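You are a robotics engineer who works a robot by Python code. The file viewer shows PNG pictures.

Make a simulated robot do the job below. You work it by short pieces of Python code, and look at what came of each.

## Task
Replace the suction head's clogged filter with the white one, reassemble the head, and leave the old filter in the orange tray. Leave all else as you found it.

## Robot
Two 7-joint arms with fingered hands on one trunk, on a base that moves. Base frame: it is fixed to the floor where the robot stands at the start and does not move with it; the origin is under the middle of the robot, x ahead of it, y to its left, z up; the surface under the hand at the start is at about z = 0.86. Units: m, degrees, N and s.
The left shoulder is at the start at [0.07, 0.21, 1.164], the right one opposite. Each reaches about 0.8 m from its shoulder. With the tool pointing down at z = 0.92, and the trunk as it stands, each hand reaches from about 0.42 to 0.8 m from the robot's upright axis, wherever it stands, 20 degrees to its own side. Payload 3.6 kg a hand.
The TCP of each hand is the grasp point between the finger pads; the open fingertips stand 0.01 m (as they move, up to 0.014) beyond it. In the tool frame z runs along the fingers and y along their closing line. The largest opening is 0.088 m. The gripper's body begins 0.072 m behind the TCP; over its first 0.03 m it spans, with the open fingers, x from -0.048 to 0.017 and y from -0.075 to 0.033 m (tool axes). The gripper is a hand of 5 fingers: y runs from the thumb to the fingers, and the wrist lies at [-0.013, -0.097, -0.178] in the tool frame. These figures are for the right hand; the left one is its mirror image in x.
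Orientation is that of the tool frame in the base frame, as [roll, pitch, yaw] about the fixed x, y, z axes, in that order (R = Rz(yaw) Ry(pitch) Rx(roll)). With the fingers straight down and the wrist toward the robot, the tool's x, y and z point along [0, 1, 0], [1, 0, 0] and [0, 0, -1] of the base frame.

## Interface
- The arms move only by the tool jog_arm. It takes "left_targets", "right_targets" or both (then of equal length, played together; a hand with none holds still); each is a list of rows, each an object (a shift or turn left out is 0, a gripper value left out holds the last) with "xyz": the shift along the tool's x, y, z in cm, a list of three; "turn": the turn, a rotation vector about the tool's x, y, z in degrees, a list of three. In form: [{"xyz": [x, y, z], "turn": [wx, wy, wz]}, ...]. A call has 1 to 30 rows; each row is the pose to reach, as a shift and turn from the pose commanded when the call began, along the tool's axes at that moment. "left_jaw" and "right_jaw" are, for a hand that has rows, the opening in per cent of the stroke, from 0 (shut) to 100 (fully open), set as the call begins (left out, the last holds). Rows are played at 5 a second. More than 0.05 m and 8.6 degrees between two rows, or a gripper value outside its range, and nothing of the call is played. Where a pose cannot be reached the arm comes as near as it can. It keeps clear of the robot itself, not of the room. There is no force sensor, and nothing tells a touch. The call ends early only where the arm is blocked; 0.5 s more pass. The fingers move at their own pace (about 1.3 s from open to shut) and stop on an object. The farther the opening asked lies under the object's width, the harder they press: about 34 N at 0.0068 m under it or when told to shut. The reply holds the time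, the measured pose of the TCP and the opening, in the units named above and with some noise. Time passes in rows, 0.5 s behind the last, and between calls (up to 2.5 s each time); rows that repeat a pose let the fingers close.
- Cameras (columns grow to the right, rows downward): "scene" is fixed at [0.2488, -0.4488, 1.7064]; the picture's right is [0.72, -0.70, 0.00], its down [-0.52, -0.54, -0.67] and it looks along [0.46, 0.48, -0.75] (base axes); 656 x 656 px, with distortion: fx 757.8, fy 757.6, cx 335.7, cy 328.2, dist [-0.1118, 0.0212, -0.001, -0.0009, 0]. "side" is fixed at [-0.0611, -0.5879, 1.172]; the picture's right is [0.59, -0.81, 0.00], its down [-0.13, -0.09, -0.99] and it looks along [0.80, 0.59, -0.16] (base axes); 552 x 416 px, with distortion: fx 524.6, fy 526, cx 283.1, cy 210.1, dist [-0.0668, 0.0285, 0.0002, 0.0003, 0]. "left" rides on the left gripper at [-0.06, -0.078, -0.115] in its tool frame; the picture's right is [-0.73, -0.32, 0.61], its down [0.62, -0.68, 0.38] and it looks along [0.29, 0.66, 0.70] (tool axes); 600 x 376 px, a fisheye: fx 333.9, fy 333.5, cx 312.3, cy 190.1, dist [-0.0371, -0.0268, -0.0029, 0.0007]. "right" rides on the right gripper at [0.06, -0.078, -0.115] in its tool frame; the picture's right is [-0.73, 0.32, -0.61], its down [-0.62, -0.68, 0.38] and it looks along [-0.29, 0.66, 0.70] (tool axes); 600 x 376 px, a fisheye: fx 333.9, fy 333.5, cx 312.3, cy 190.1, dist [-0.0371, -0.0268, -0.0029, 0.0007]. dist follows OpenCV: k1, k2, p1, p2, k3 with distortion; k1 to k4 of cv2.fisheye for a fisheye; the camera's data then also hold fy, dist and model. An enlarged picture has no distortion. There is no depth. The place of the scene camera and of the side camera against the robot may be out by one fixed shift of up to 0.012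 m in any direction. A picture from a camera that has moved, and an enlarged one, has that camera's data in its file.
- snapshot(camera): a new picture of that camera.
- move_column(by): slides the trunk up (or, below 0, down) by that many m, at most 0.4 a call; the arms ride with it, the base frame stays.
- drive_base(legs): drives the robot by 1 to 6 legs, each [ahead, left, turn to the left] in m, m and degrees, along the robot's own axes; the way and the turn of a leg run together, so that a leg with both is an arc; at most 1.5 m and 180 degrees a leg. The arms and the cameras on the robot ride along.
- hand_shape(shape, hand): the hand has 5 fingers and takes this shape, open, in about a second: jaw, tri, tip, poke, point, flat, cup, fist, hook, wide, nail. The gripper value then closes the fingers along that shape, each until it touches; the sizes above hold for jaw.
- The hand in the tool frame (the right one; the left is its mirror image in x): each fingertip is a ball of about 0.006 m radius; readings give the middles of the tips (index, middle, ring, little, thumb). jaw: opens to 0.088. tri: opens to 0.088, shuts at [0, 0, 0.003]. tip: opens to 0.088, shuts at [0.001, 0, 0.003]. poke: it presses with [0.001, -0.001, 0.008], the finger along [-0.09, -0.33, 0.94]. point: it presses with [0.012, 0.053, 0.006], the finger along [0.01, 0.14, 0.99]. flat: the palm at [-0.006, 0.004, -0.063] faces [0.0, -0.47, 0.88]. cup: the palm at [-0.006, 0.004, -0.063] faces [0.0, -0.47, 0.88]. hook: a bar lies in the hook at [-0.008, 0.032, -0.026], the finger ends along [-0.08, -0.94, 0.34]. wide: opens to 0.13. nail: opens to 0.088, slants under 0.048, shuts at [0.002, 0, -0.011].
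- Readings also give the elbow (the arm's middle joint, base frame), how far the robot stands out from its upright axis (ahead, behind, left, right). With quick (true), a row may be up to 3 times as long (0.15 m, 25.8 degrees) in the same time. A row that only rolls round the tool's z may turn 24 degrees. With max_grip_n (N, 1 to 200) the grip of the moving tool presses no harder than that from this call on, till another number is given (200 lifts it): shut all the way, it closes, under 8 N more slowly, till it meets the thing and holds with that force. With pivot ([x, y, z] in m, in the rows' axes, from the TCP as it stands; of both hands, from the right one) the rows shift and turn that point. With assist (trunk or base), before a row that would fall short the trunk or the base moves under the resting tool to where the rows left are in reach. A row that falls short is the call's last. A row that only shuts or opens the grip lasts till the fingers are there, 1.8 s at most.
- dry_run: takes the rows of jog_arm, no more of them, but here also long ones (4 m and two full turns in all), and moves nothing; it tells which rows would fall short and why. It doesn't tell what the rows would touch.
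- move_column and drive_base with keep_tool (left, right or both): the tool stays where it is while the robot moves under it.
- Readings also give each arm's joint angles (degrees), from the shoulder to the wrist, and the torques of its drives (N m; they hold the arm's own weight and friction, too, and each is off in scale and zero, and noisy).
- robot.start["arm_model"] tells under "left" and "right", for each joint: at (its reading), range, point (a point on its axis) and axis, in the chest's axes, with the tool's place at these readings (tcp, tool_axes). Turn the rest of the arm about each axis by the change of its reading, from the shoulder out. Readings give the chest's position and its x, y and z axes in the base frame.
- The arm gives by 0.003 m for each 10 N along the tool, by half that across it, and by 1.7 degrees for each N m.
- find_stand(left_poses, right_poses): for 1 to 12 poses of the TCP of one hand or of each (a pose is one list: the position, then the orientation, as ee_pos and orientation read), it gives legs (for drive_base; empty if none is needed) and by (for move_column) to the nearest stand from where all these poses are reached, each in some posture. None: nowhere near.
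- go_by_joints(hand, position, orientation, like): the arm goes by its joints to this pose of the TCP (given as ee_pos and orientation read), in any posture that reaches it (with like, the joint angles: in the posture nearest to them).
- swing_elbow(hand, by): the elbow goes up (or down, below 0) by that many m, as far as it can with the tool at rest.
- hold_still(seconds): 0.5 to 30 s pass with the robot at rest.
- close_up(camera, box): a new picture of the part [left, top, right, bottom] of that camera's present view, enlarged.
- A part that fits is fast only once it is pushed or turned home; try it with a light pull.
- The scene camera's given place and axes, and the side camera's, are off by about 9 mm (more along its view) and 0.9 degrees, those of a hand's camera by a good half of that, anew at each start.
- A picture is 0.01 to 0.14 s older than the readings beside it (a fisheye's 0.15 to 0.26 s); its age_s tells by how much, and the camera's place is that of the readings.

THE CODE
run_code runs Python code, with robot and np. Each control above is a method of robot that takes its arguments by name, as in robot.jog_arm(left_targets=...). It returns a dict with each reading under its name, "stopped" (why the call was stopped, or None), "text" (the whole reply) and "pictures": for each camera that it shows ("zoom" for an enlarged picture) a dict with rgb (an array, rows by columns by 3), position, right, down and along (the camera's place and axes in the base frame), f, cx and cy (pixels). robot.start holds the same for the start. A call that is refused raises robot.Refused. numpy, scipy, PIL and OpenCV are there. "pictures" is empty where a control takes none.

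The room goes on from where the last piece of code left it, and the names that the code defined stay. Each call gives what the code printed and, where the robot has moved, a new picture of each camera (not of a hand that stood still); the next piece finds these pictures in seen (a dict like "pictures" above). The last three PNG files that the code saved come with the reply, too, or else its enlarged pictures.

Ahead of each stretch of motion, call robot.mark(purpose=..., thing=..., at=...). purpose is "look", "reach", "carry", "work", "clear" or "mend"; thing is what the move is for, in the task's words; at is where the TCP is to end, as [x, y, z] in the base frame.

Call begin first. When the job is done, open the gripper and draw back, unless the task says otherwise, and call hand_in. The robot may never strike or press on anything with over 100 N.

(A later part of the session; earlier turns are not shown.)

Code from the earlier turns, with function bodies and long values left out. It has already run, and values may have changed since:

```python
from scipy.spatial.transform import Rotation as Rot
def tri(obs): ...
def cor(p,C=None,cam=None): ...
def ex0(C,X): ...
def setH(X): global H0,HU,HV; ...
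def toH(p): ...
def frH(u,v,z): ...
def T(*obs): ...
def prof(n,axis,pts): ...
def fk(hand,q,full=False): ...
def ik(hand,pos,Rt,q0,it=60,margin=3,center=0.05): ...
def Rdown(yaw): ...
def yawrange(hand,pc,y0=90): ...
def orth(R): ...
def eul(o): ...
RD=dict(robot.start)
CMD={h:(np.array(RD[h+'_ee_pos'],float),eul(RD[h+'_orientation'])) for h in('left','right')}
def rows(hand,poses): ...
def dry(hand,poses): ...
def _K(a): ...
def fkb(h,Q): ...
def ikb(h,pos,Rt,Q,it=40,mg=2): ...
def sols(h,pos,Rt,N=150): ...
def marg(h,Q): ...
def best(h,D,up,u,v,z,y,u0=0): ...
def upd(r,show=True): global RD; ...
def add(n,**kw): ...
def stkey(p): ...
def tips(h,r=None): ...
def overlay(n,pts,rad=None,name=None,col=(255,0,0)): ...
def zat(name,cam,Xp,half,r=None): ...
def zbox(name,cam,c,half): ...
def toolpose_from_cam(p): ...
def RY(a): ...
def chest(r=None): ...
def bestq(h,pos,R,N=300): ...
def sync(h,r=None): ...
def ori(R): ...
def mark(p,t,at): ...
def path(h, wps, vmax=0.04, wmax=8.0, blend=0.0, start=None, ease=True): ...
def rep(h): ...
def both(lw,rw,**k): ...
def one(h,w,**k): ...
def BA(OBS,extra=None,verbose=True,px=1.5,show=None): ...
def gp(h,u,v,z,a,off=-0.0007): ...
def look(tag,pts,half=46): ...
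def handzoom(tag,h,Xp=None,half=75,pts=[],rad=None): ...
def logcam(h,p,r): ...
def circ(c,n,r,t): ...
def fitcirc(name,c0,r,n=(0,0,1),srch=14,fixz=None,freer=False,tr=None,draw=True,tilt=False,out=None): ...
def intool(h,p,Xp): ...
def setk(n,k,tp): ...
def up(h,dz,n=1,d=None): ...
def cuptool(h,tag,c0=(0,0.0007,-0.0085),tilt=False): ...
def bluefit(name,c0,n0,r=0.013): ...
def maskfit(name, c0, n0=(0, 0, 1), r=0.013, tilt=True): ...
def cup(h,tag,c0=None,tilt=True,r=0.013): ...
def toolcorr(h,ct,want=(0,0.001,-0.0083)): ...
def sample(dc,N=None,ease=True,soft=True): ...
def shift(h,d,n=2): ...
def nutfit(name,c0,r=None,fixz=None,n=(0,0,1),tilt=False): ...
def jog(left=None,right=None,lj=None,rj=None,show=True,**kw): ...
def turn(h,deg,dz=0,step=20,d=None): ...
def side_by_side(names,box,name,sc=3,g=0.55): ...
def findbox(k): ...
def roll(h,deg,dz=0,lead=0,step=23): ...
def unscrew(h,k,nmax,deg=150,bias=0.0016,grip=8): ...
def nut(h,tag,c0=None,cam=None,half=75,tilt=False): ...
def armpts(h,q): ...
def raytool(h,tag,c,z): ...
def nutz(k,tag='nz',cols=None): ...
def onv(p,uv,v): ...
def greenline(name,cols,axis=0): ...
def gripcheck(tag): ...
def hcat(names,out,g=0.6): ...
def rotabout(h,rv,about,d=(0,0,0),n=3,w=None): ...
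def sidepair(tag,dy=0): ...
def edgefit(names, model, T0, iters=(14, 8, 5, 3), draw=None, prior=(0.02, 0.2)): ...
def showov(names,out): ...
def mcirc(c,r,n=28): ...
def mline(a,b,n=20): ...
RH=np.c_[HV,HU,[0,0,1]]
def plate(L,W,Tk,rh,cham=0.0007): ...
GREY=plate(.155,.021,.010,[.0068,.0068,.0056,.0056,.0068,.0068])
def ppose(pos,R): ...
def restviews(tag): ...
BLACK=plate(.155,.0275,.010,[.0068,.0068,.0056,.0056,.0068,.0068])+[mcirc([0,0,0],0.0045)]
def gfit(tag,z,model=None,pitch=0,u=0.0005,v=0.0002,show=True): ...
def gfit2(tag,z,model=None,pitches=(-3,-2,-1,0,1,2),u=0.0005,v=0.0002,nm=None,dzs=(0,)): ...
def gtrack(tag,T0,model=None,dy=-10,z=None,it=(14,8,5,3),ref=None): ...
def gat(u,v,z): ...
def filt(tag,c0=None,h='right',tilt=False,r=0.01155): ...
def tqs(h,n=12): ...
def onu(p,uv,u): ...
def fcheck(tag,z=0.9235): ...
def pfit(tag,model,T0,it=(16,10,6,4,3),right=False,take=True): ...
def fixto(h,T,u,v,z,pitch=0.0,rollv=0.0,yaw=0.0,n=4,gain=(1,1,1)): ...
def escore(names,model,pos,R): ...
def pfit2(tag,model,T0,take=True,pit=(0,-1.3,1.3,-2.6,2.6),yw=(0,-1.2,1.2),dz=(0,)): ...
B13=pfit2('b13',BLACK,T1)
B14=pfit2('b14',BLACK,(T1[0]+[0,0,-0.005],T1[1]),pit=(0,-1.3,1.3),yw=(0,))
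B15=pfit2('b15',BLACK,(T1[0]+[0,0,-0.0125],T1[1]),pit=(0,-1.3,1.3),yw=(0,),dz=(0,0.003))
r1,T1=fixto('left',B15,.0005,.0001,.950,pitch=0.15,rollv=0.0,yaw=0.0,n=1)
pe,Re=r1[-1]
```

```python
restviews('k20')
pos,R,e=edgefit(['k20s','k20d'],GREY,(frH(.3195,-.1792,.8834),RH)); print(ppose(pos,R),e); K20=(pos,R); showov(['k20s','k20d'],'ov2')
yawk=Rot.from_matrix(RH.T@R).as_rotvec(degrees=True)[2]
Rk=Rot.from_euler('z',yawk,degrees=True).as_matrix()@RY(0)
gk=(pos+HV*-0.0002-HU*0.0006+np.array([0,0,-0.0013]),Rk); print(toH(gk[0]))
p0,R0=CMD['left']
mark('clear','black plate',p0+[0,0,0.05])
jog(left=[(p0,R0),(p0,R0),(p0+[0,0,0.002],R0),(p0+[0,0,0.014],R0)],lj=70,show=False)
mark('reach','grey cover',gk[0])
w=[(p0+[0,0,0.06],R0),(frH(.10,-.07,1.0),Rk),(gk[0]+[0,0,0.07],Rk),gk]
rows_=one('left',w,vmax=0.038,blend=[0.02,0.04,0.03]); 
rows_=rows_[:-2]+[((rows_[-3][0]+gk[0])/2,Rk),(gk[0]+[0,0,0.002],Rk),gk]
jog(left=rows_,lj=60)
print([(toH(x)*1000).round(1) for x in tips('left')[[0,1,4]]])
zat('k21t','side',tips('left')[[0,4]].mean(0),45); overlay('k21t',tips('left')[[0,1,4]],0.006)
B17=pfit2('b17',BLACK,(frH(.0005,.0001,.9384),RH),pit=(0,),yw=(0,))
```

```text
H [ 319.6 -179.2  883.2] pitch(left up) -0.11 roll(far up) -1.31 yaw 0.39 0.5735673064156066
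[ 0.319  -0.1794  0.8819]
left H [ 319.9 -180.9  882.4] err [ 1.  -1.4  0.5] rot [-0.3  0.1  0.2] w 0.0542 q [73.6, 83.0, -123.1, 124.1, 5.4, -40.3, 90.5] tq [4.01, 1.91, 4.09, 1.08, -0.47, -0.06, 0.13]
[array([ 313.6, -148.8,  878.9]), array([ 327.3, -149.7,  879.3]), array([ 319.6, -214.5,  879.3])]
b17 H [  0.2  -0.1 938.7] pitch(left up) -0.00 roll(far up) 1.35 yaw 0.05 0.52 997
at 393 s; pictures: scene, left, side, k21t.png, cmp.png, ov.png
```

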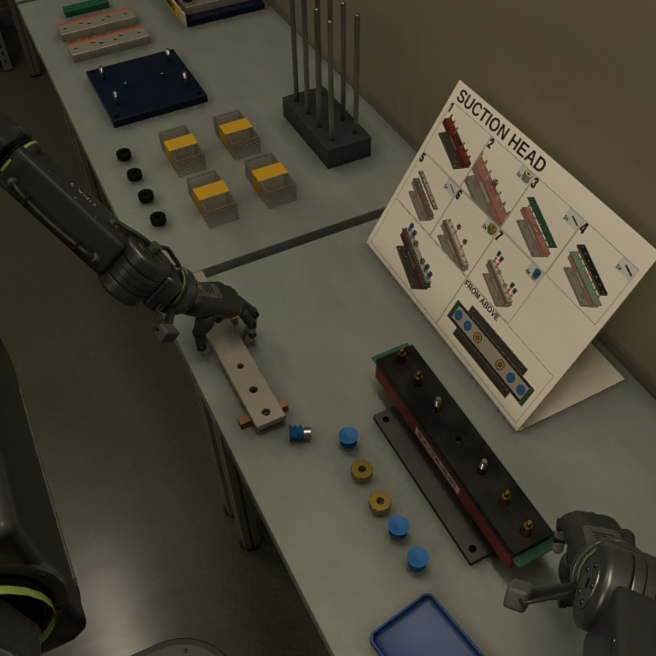

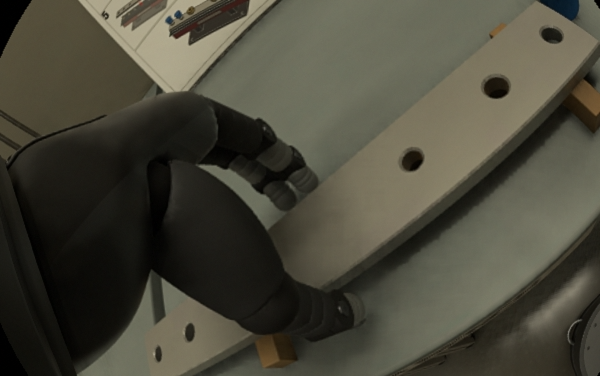

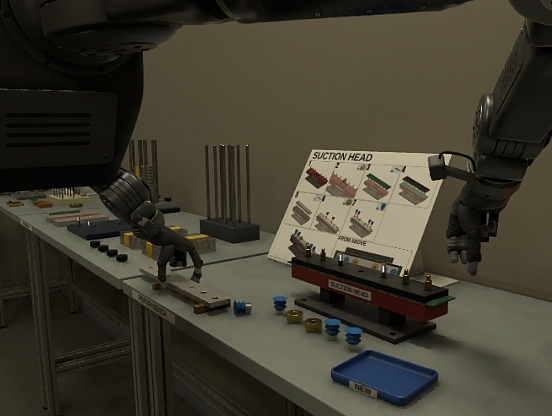

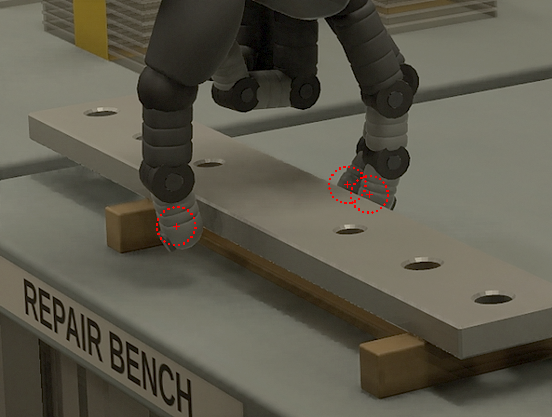

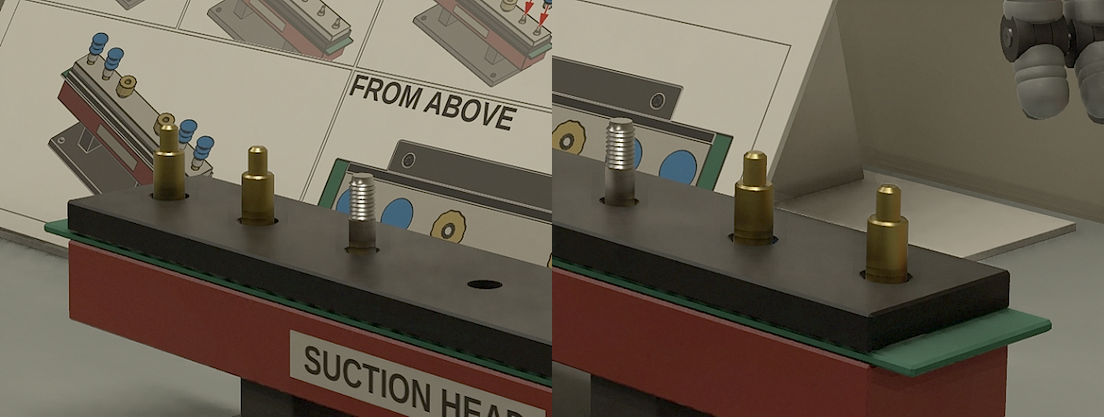

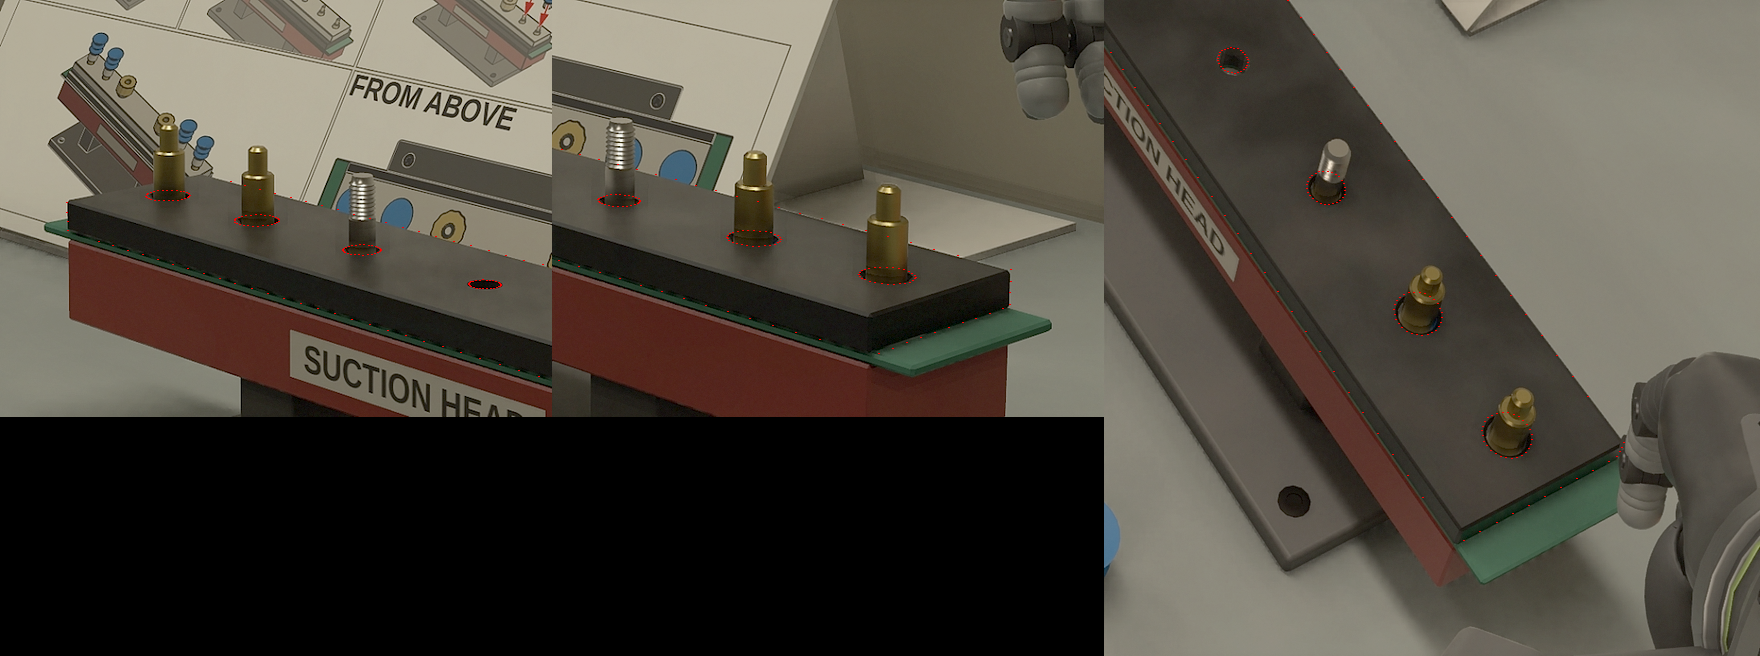

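```python
jog(left=[(CMD['left'][0]+HV*0.0007-HU*0.0003,Rk)]*4,lj=30,max_grip_n=30)
mark('carry','grey cover',frH(0,0,.948))
jog(left=shift('left',[0,0,0.013],5))
restviews('k22')
pos,R,e=edgefit(['k22s','k22d'],GREY,(K20[0]+[0,0,0.0105],K20[1]),iters=(18,12,8,5,3)); print(ppose(pos,R),e); showov(['k22s','k22d'],'ov'); K22=(pos,R)
print([(toH(x)*1000).round(1) for x in tips('left')[[0,1,4]]])
hcat(['b1dL','b17dL','b1dR'],'cmp')
```

```text
left H [ 319.4 -180.1  882.5] err [ 0.8 -1.4  0.6] rot [-0.3 -0.   0.2] w 0.0324 q [73.6, 82.8, -123.0, 124.0, 5.4, -40.3, 90.6] tq [3.93, 2.73, 3.9, 1.42, -0.42, 0.13, 0.14]
left H [ 319.  -180.   894.4] err [ 0.4 -1.3 -0.5] rot [-0.3  0.1  0.2] w 0.0301 q [75.0, 84.7, -122.2, 125.8, 8.9, -40.7, 86.8] tq [5.18, 2.37, 5.04, 1.29, -0.59, 0.1, 0.13]
H [ 320.9 -178.7  895.4] pitch(left up) 0.48 roll(far up) -1.19 yaw 0.57 0.6005178332187934
[array([ 312.8, -157.6,  889.8]), array([ 327.3, -157.4,  891.3]), array([ 318.6, -205.2,  891.5])]
at 396 s; pictures: scene, left, side, ov.png, cmp.png
```

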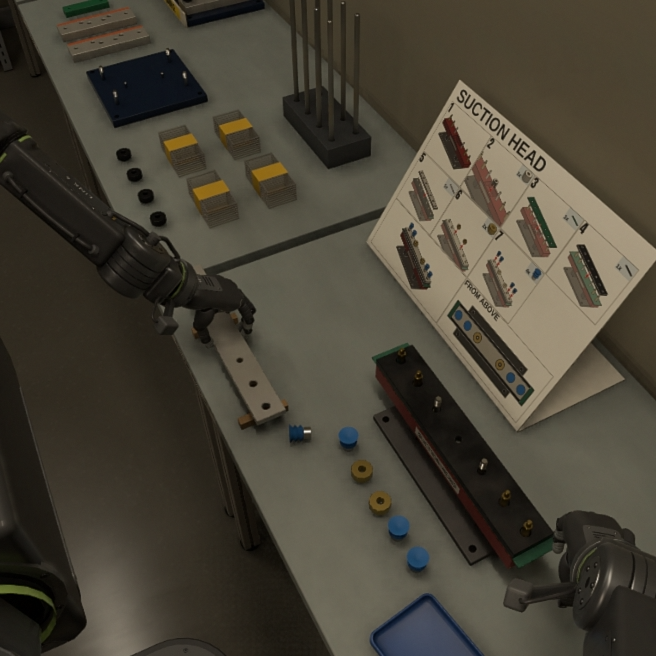

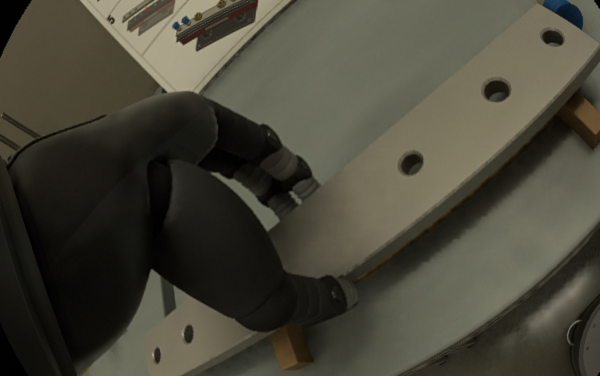

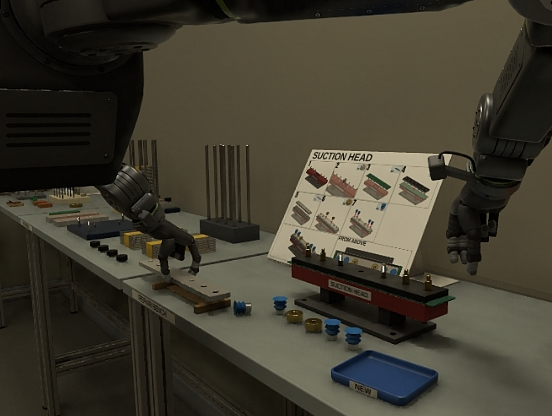

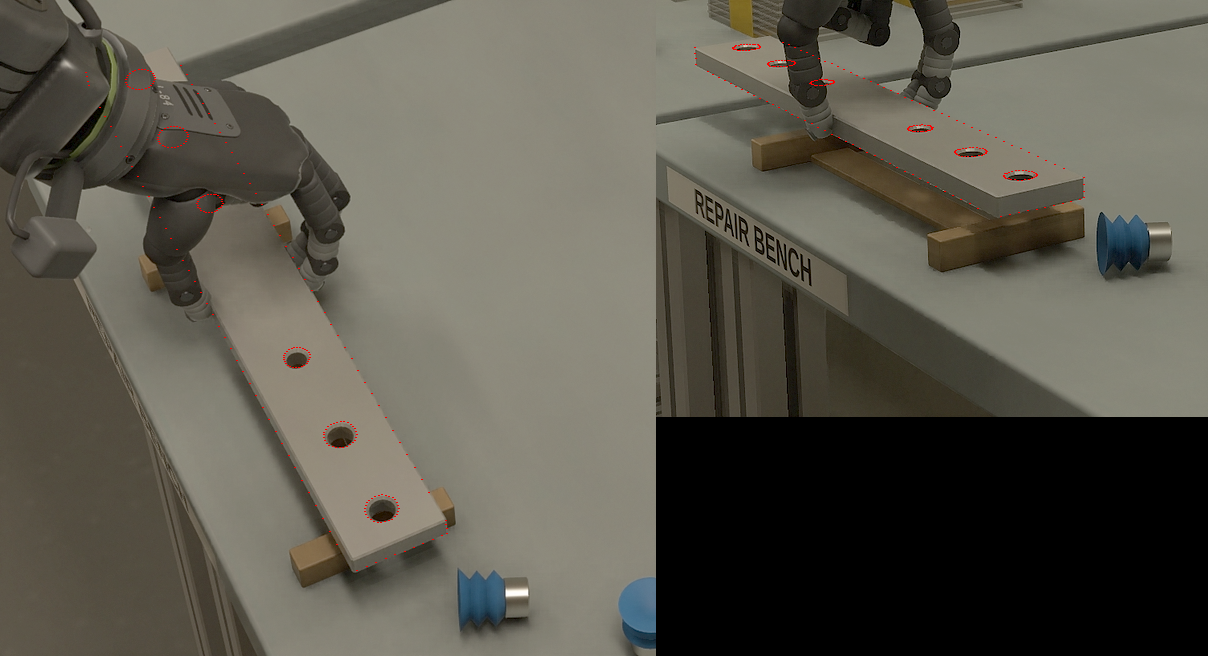

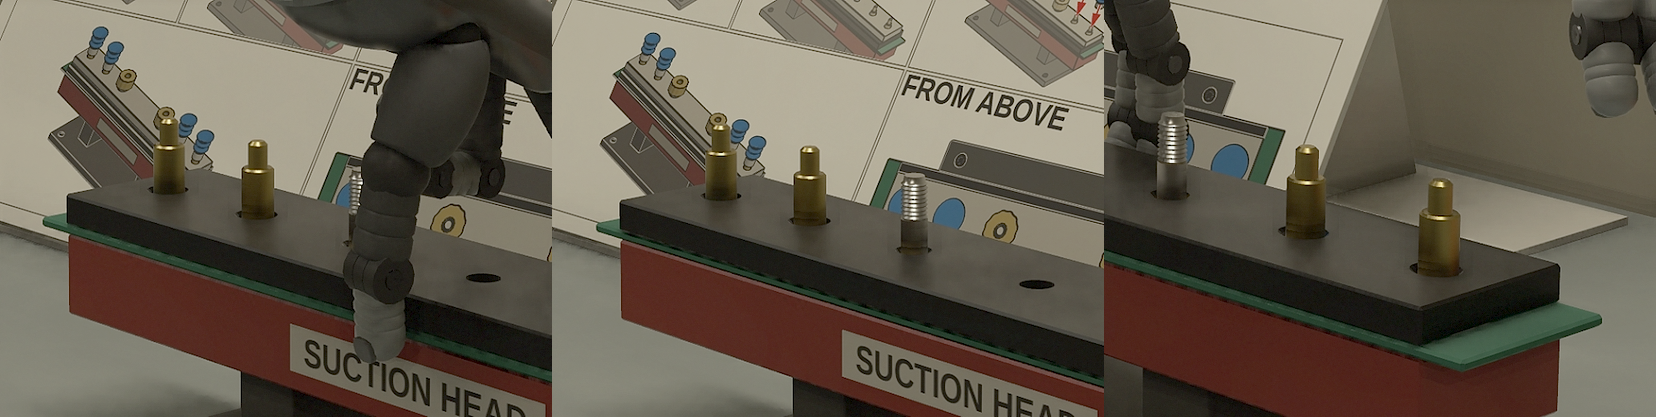

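```python
pL,RL=CMD['left']
Q=Rot.from_rotvec(np.array([0,0,-0.5])+HV*-0.5,degrees=True).as_matrix()
GOFF=Q@(pL-K22[0]); RG=Q@RL
wl=[gat(.31,-.175,.96),gat(.06,-.07,1.0),gat(0.001,0.001,1.0),gat(0.001,0.001,.978)]
rl=one('left',wl,vmax=0.024,blend=[0.03,0.04,0.012]); print(len(rl),dry('left',rl)['text'][:30])
jog(left=rl)
K23=pfit2('k23',GREY,(frH(0,0,.978),RH))
```

```text
21 every row is in reach
left fin
left H [ -1.7  -2.  977.9] err [-0.5 -3.   0.4] rot [-0.2  0.1  0.2] w 0.0304 q [86.6, 20.4, -109.1, 96.2, 44.4, -66.5, 93.3] tq [14.99, 0.11, 6.97, -1.05, -0.75, 0.11, 0.07]
k23 H [ -2.7  -1.9 979.6] pitch(left up) 0.02 roll(far up) 0.02 yaw 0.75 0.52 874
at 402 s; pictures: scene, left, side, cmp.png, ov.png
```

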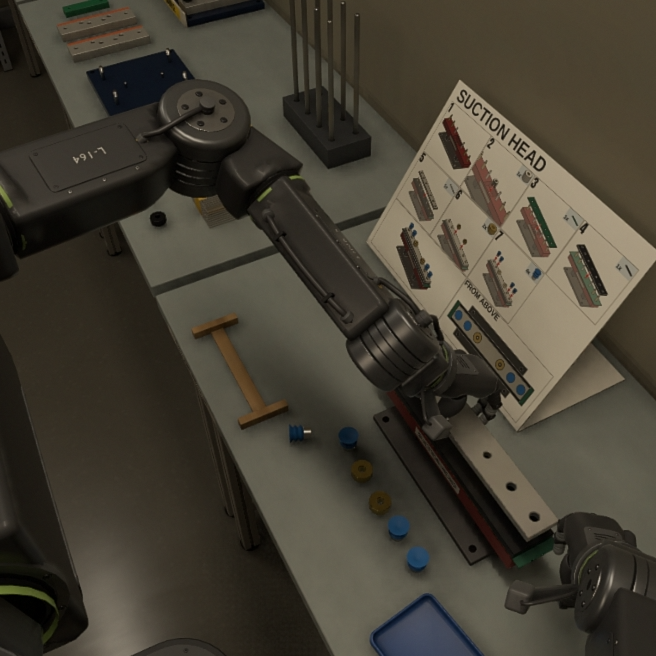

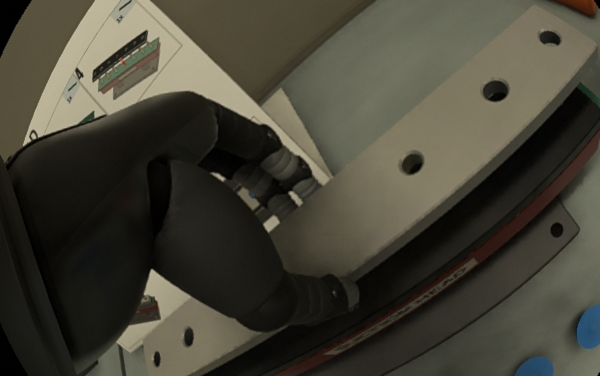

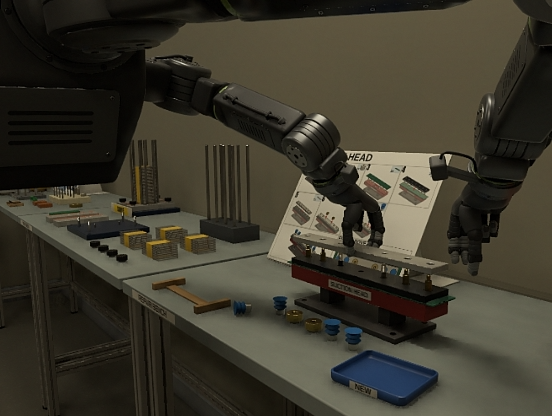

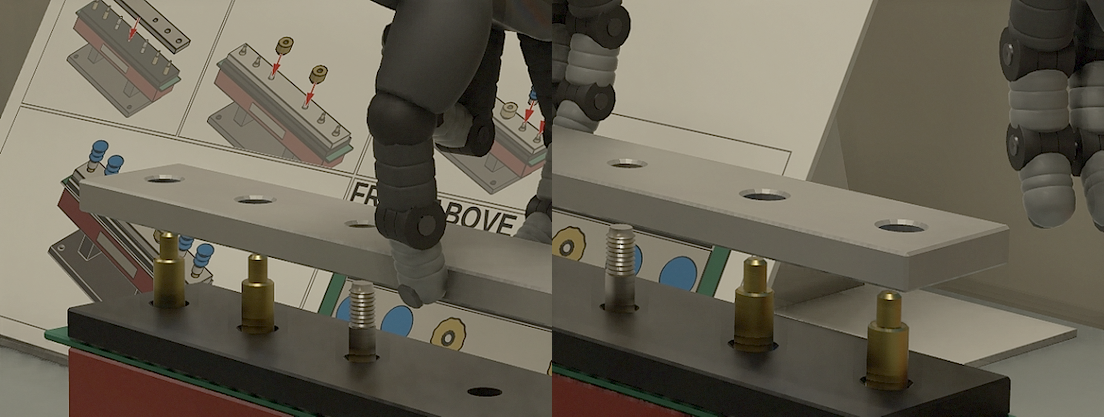

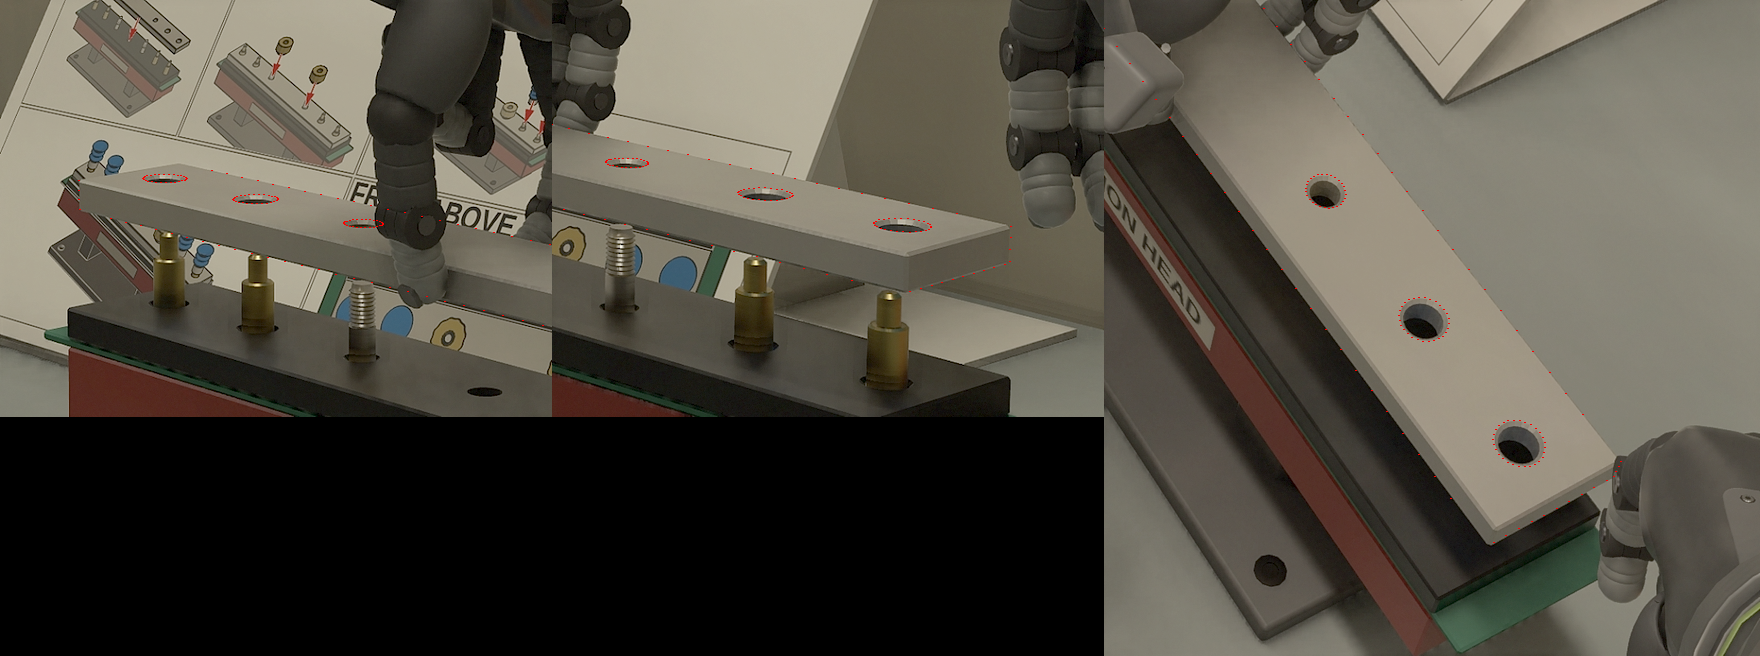

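```python
r1,T1=fixto('left',K23,.0003,.0001,.9735,pitch=0.0,rollv=0.2,yaw=0.05,n=4)
jog(left=r1+[r1[-1]])
K24=pfit2('k24',GREY,T1,pit=(0,-1.3,1.3),yw=(0,-1,1))
```

```text
left H [ -0.    1.6 972.7] err [-1.8 -1.4  1.3] rot [-0.  -0.1 -0.1] w 0.0304 q [86.0, 20.8, -109.5, 95.7, 43.4, -65.3, 92.6] tq [14.58, -0.72, 7.03, -1.06, -0.72, 0.08, 0.08]
k24 H [  1.8   0.4 973.5] pitch(left up) 0.46 roll(far up) -0.07 yaw -1.49 0.51 877
at 403 s; pictures: scene, left, side, cmp.png, ov.png
```

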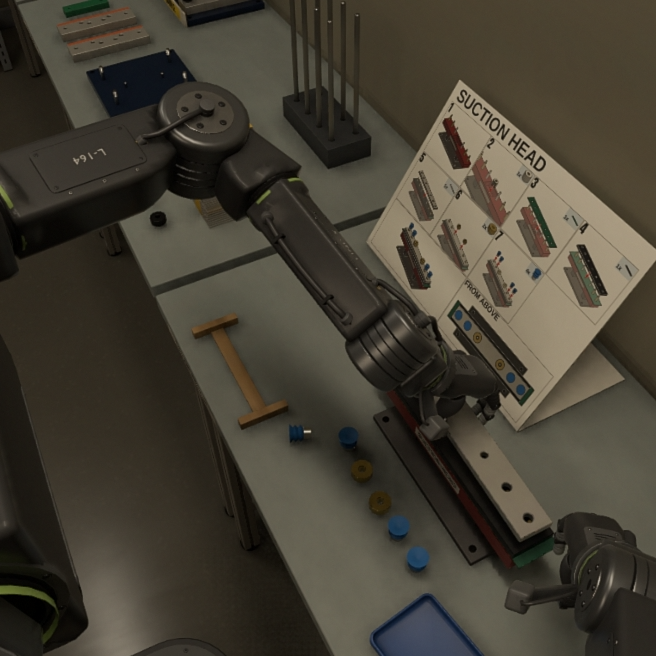

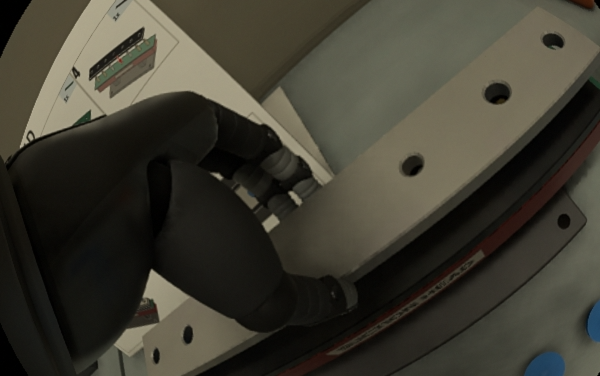

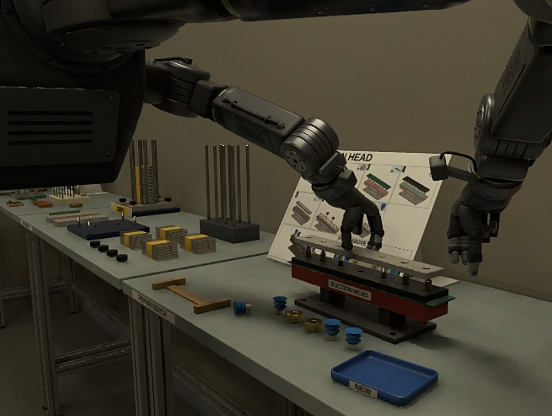

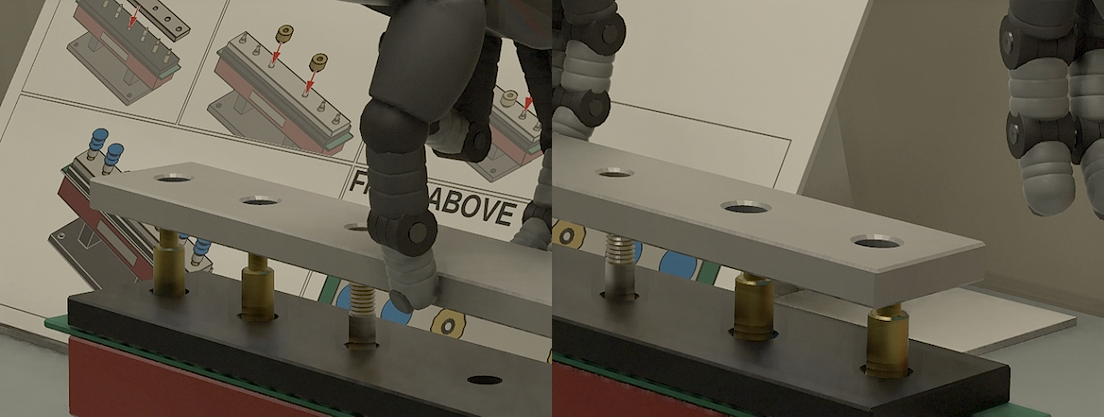

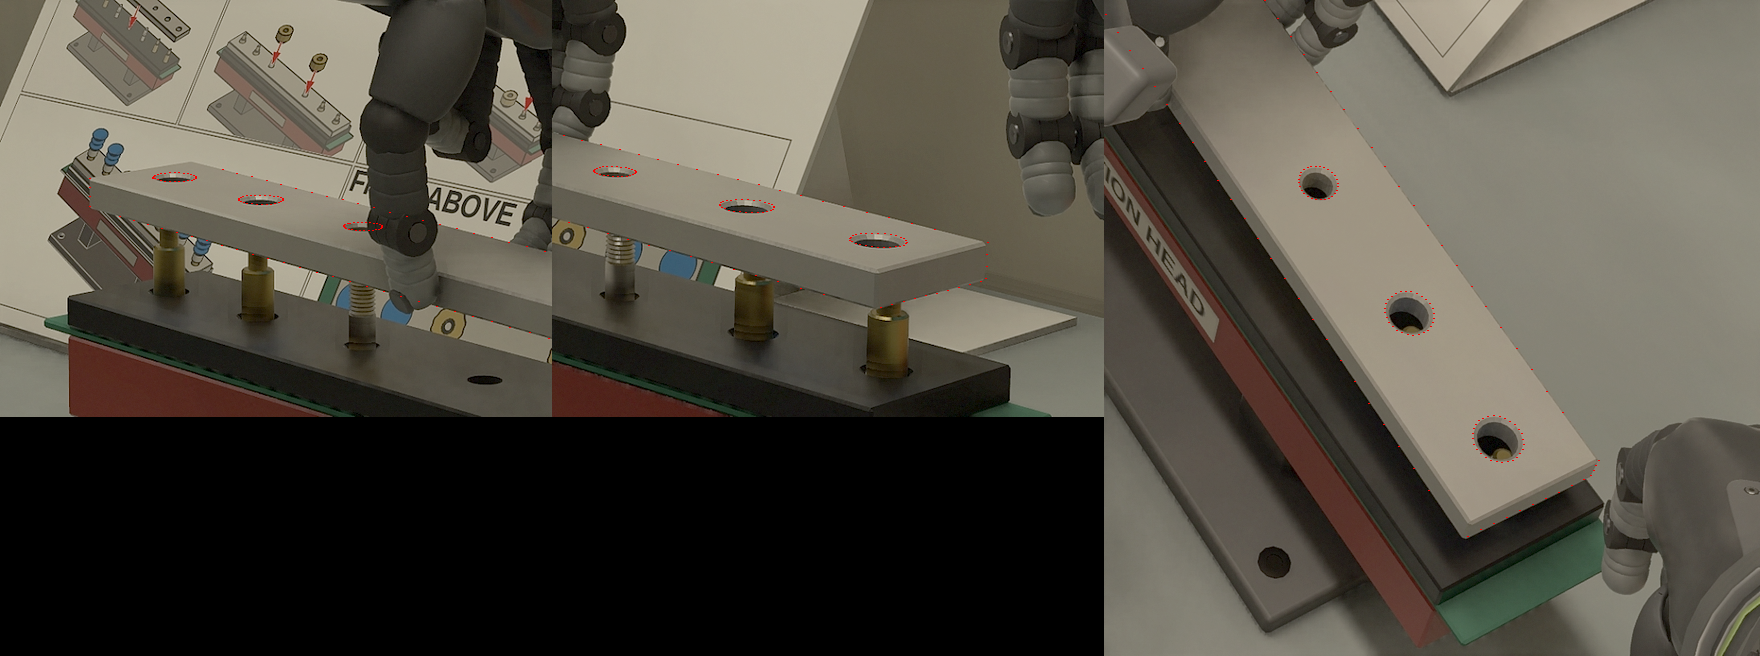

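```python
K25=pfit2('k25',GREY,K24,pit=(0,),yw=(0,-1,1))
r=robot.hold_still(seconds=0.7); upd(r,False)
K26=pfit2('k26',GREY,K25,pit=(0,),yw=(0,-1,1)); rep('left')
```

```text
k25 H [  1.8   0.4 973.5] pitch(left up) 0.46 roll(far up) -0.07 yaw -1.48 0.53 879
k26 H [  1.5   0.7 973.4] pitch(left up) 0.45 roll(far up) -0.11 yaw -1.49 0.57 872
left H [ -0.1   1.6 972.7] err [-1.9 -1.4  1.3] rot [ 0.  -0.  -0.1] w 0.0304 q [86.0, 20.7, -109.5, 95.7, 43.4, -65.3, 92.5] tq [14.78, -0.4, 6.83, -0.91, -0.78, 0.01, 0.11]
at 404 s; pictures: scene, side, cmp.png, ov.png
```

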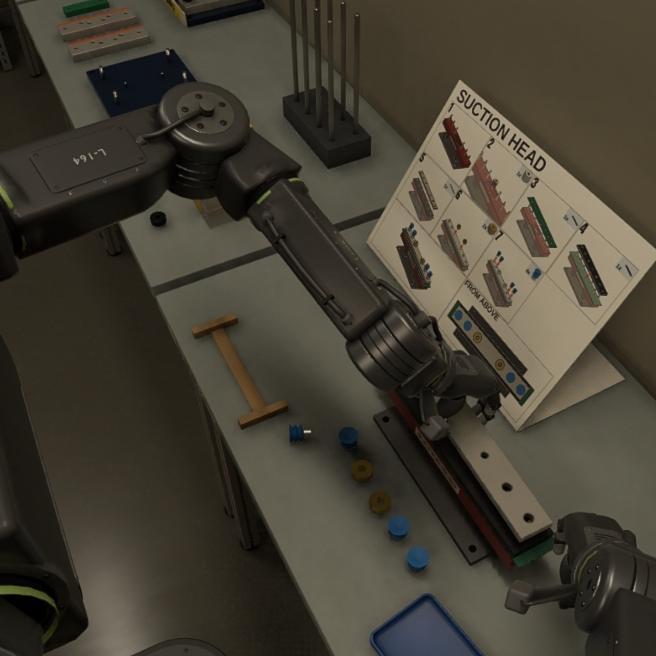

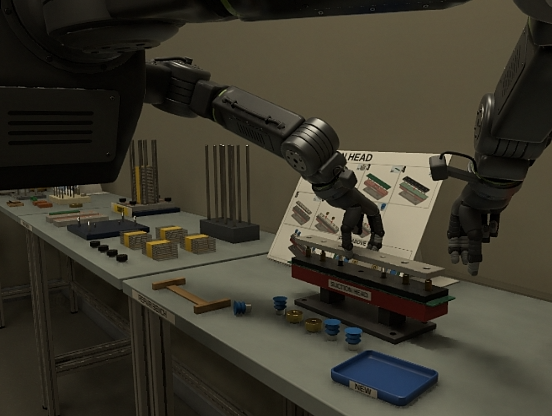

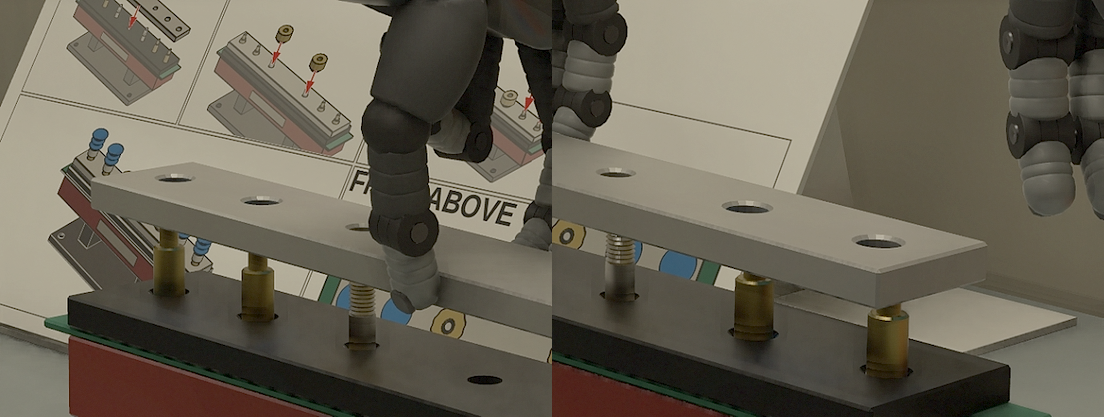

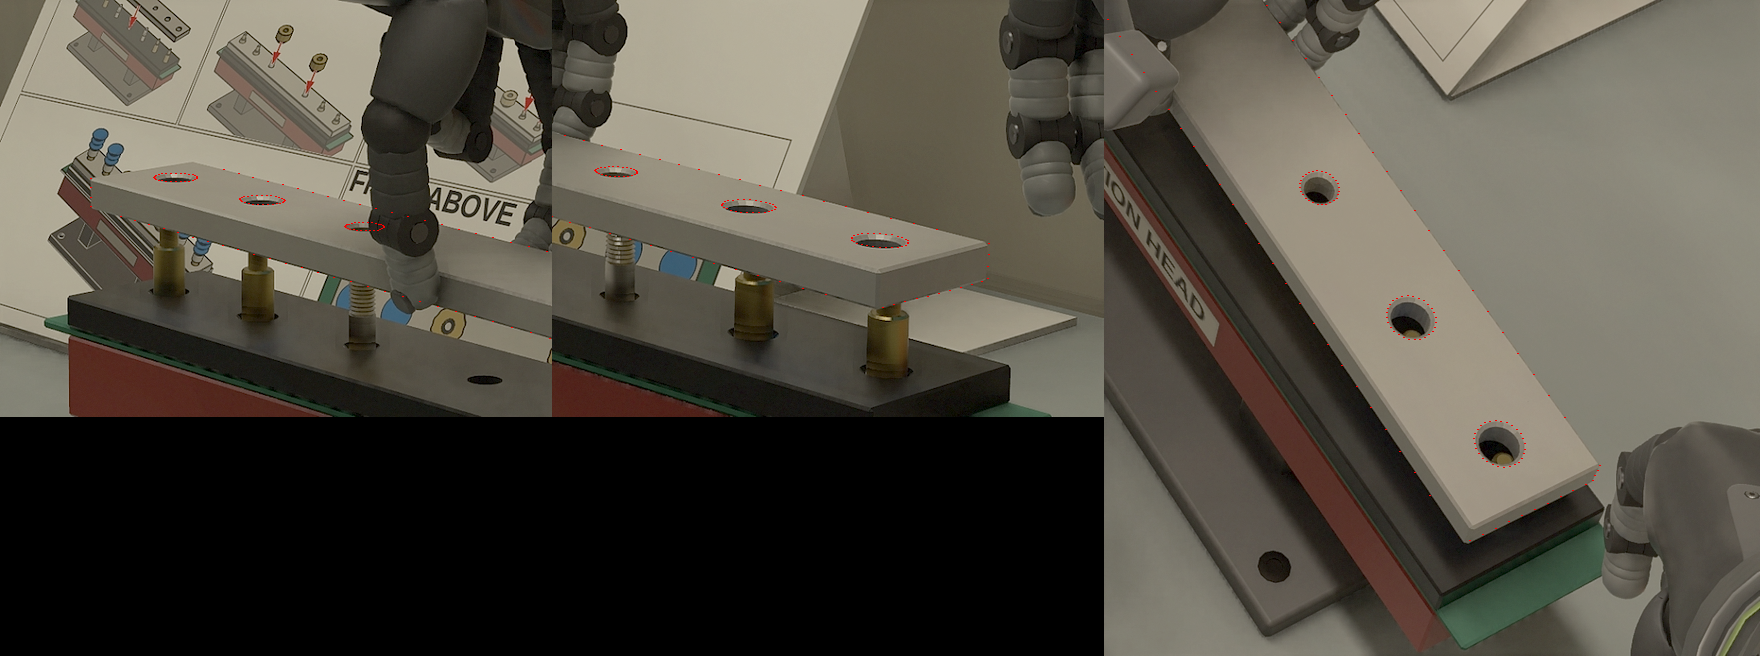

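```python
r1,T1=fixto('left',K26,.0005,.0003,.9735,pitch=0.1,rollv=0.0,yaw=0.05,n=4,gain=(1,0,0.8))
jog(left=r1)
K27=pfit2('k27',GREY,T1,pit=(0,),yw=(0,-1,1))
```

```text
left H [  1.    2.3 972.2] err [ 0.2 -0.3  0.8] rot [ 0.1  0.3 -0. ] w 0.0304 q [85.8, 20.6, -109.1, 95.3, 43.9, -65.8, 93.1] tq [14.39, 0.21, 7.0, -0.96, -0.77, 0.0, 0.15]
k27 H [  0.9   1.  973.6] pitch(left up) -0.05 roll(far up) -0.30 yaw -0.58 0.52 895
at 405 s; pictures: scene, side, cmp.png, ov.png
```

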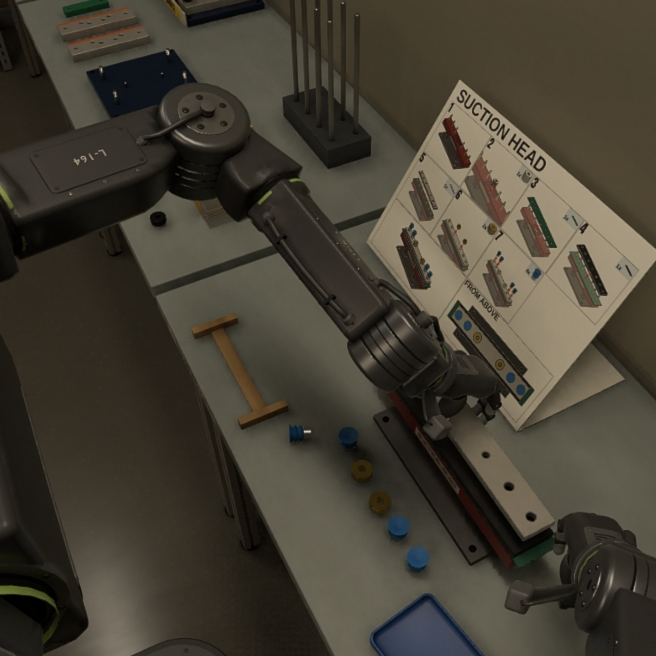

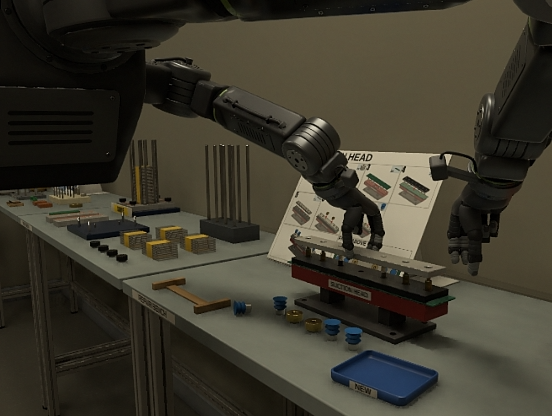

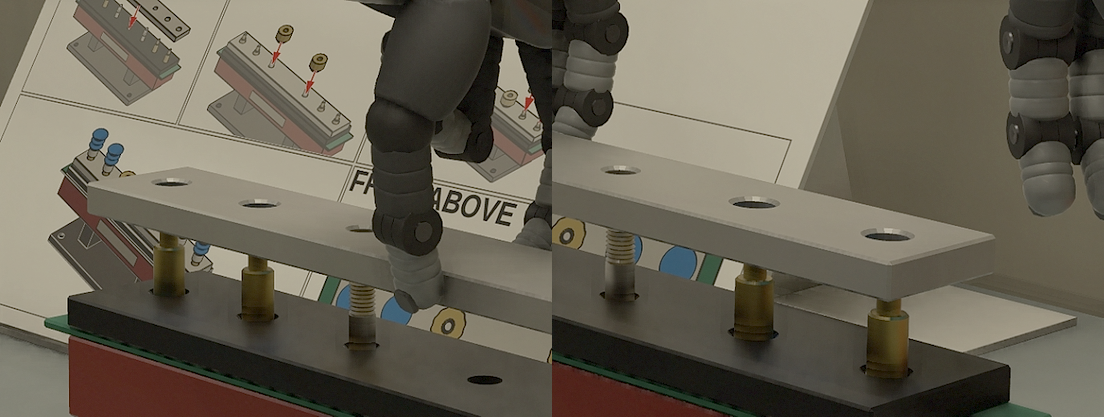

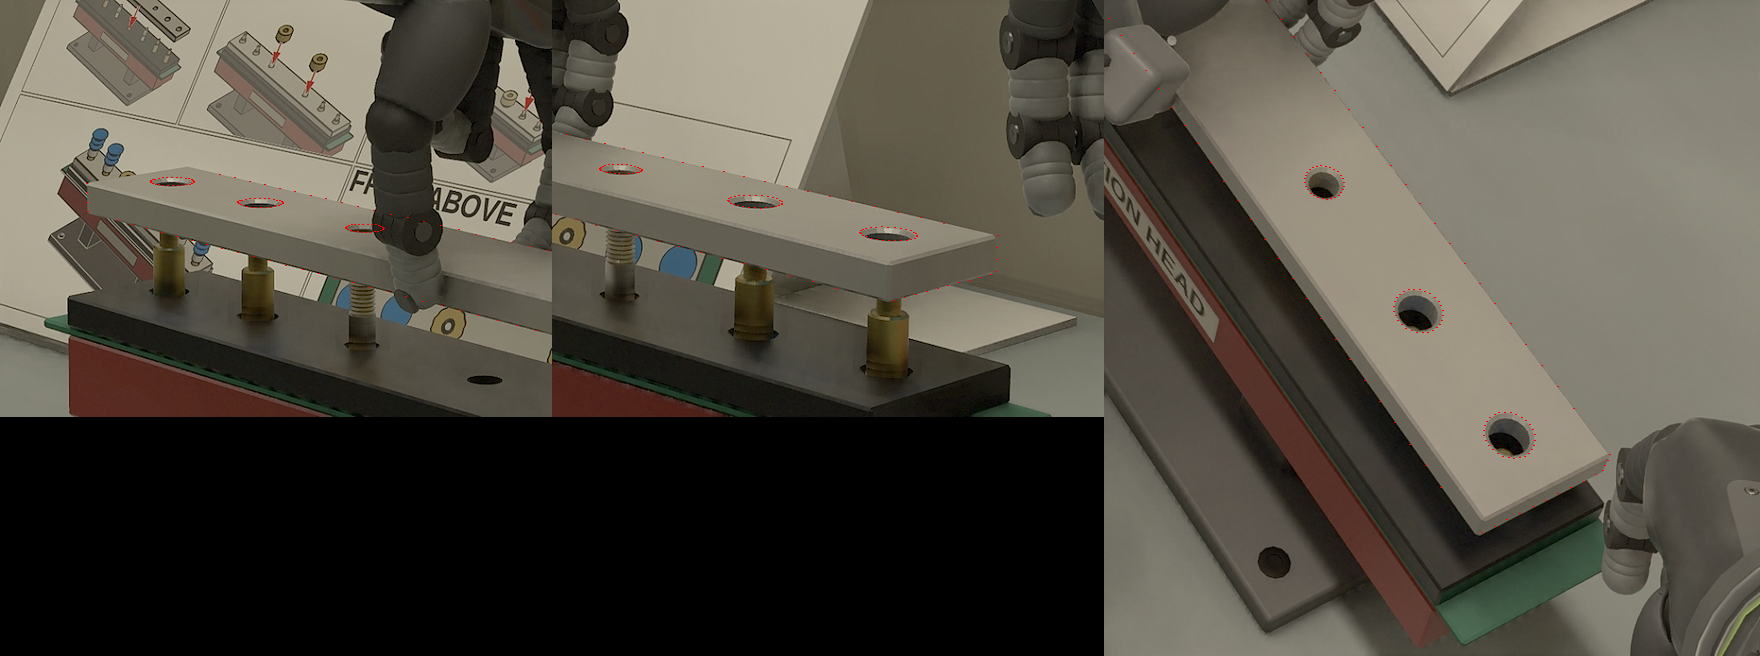

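```python
r1,T1=fixto('left',K27,.0003,.0001,.9725,pitch=0.05,rollv=0.0,yaw=0.0,n=2,gain=(1,0,1))
pe,Re=r1[-1]
jog(left=r1+[(pe+[0,0,-z],Re) for z in (0.002,0.0045,0.006,0.006)])
K28=pfit2('k28',GREY,(T1[0]+[0,0,-0.006],T1[1]),pit=(0,-1,1),yw=(0,))
```

```text
left H [  0.1   1.1 964.1] err [-0.1 -0.6 -0.2] rot [-0.1  0.1  0.2] w 0.0303 q [84.7, 20.2, -109.3, 94.8, 42.6, -66.1, 94.5] tq [14.35, -0.68, 6.94, -0.93, -0.79, -0.03, 0.11]
k28 H [ -0.2   0.1 965.5] pitch(left up) 0.76 roll(far up) -0.29 yaw 0.09 0.5 875
at 407 s; pictures: scene, left, side, cmp.png, ov.png
```

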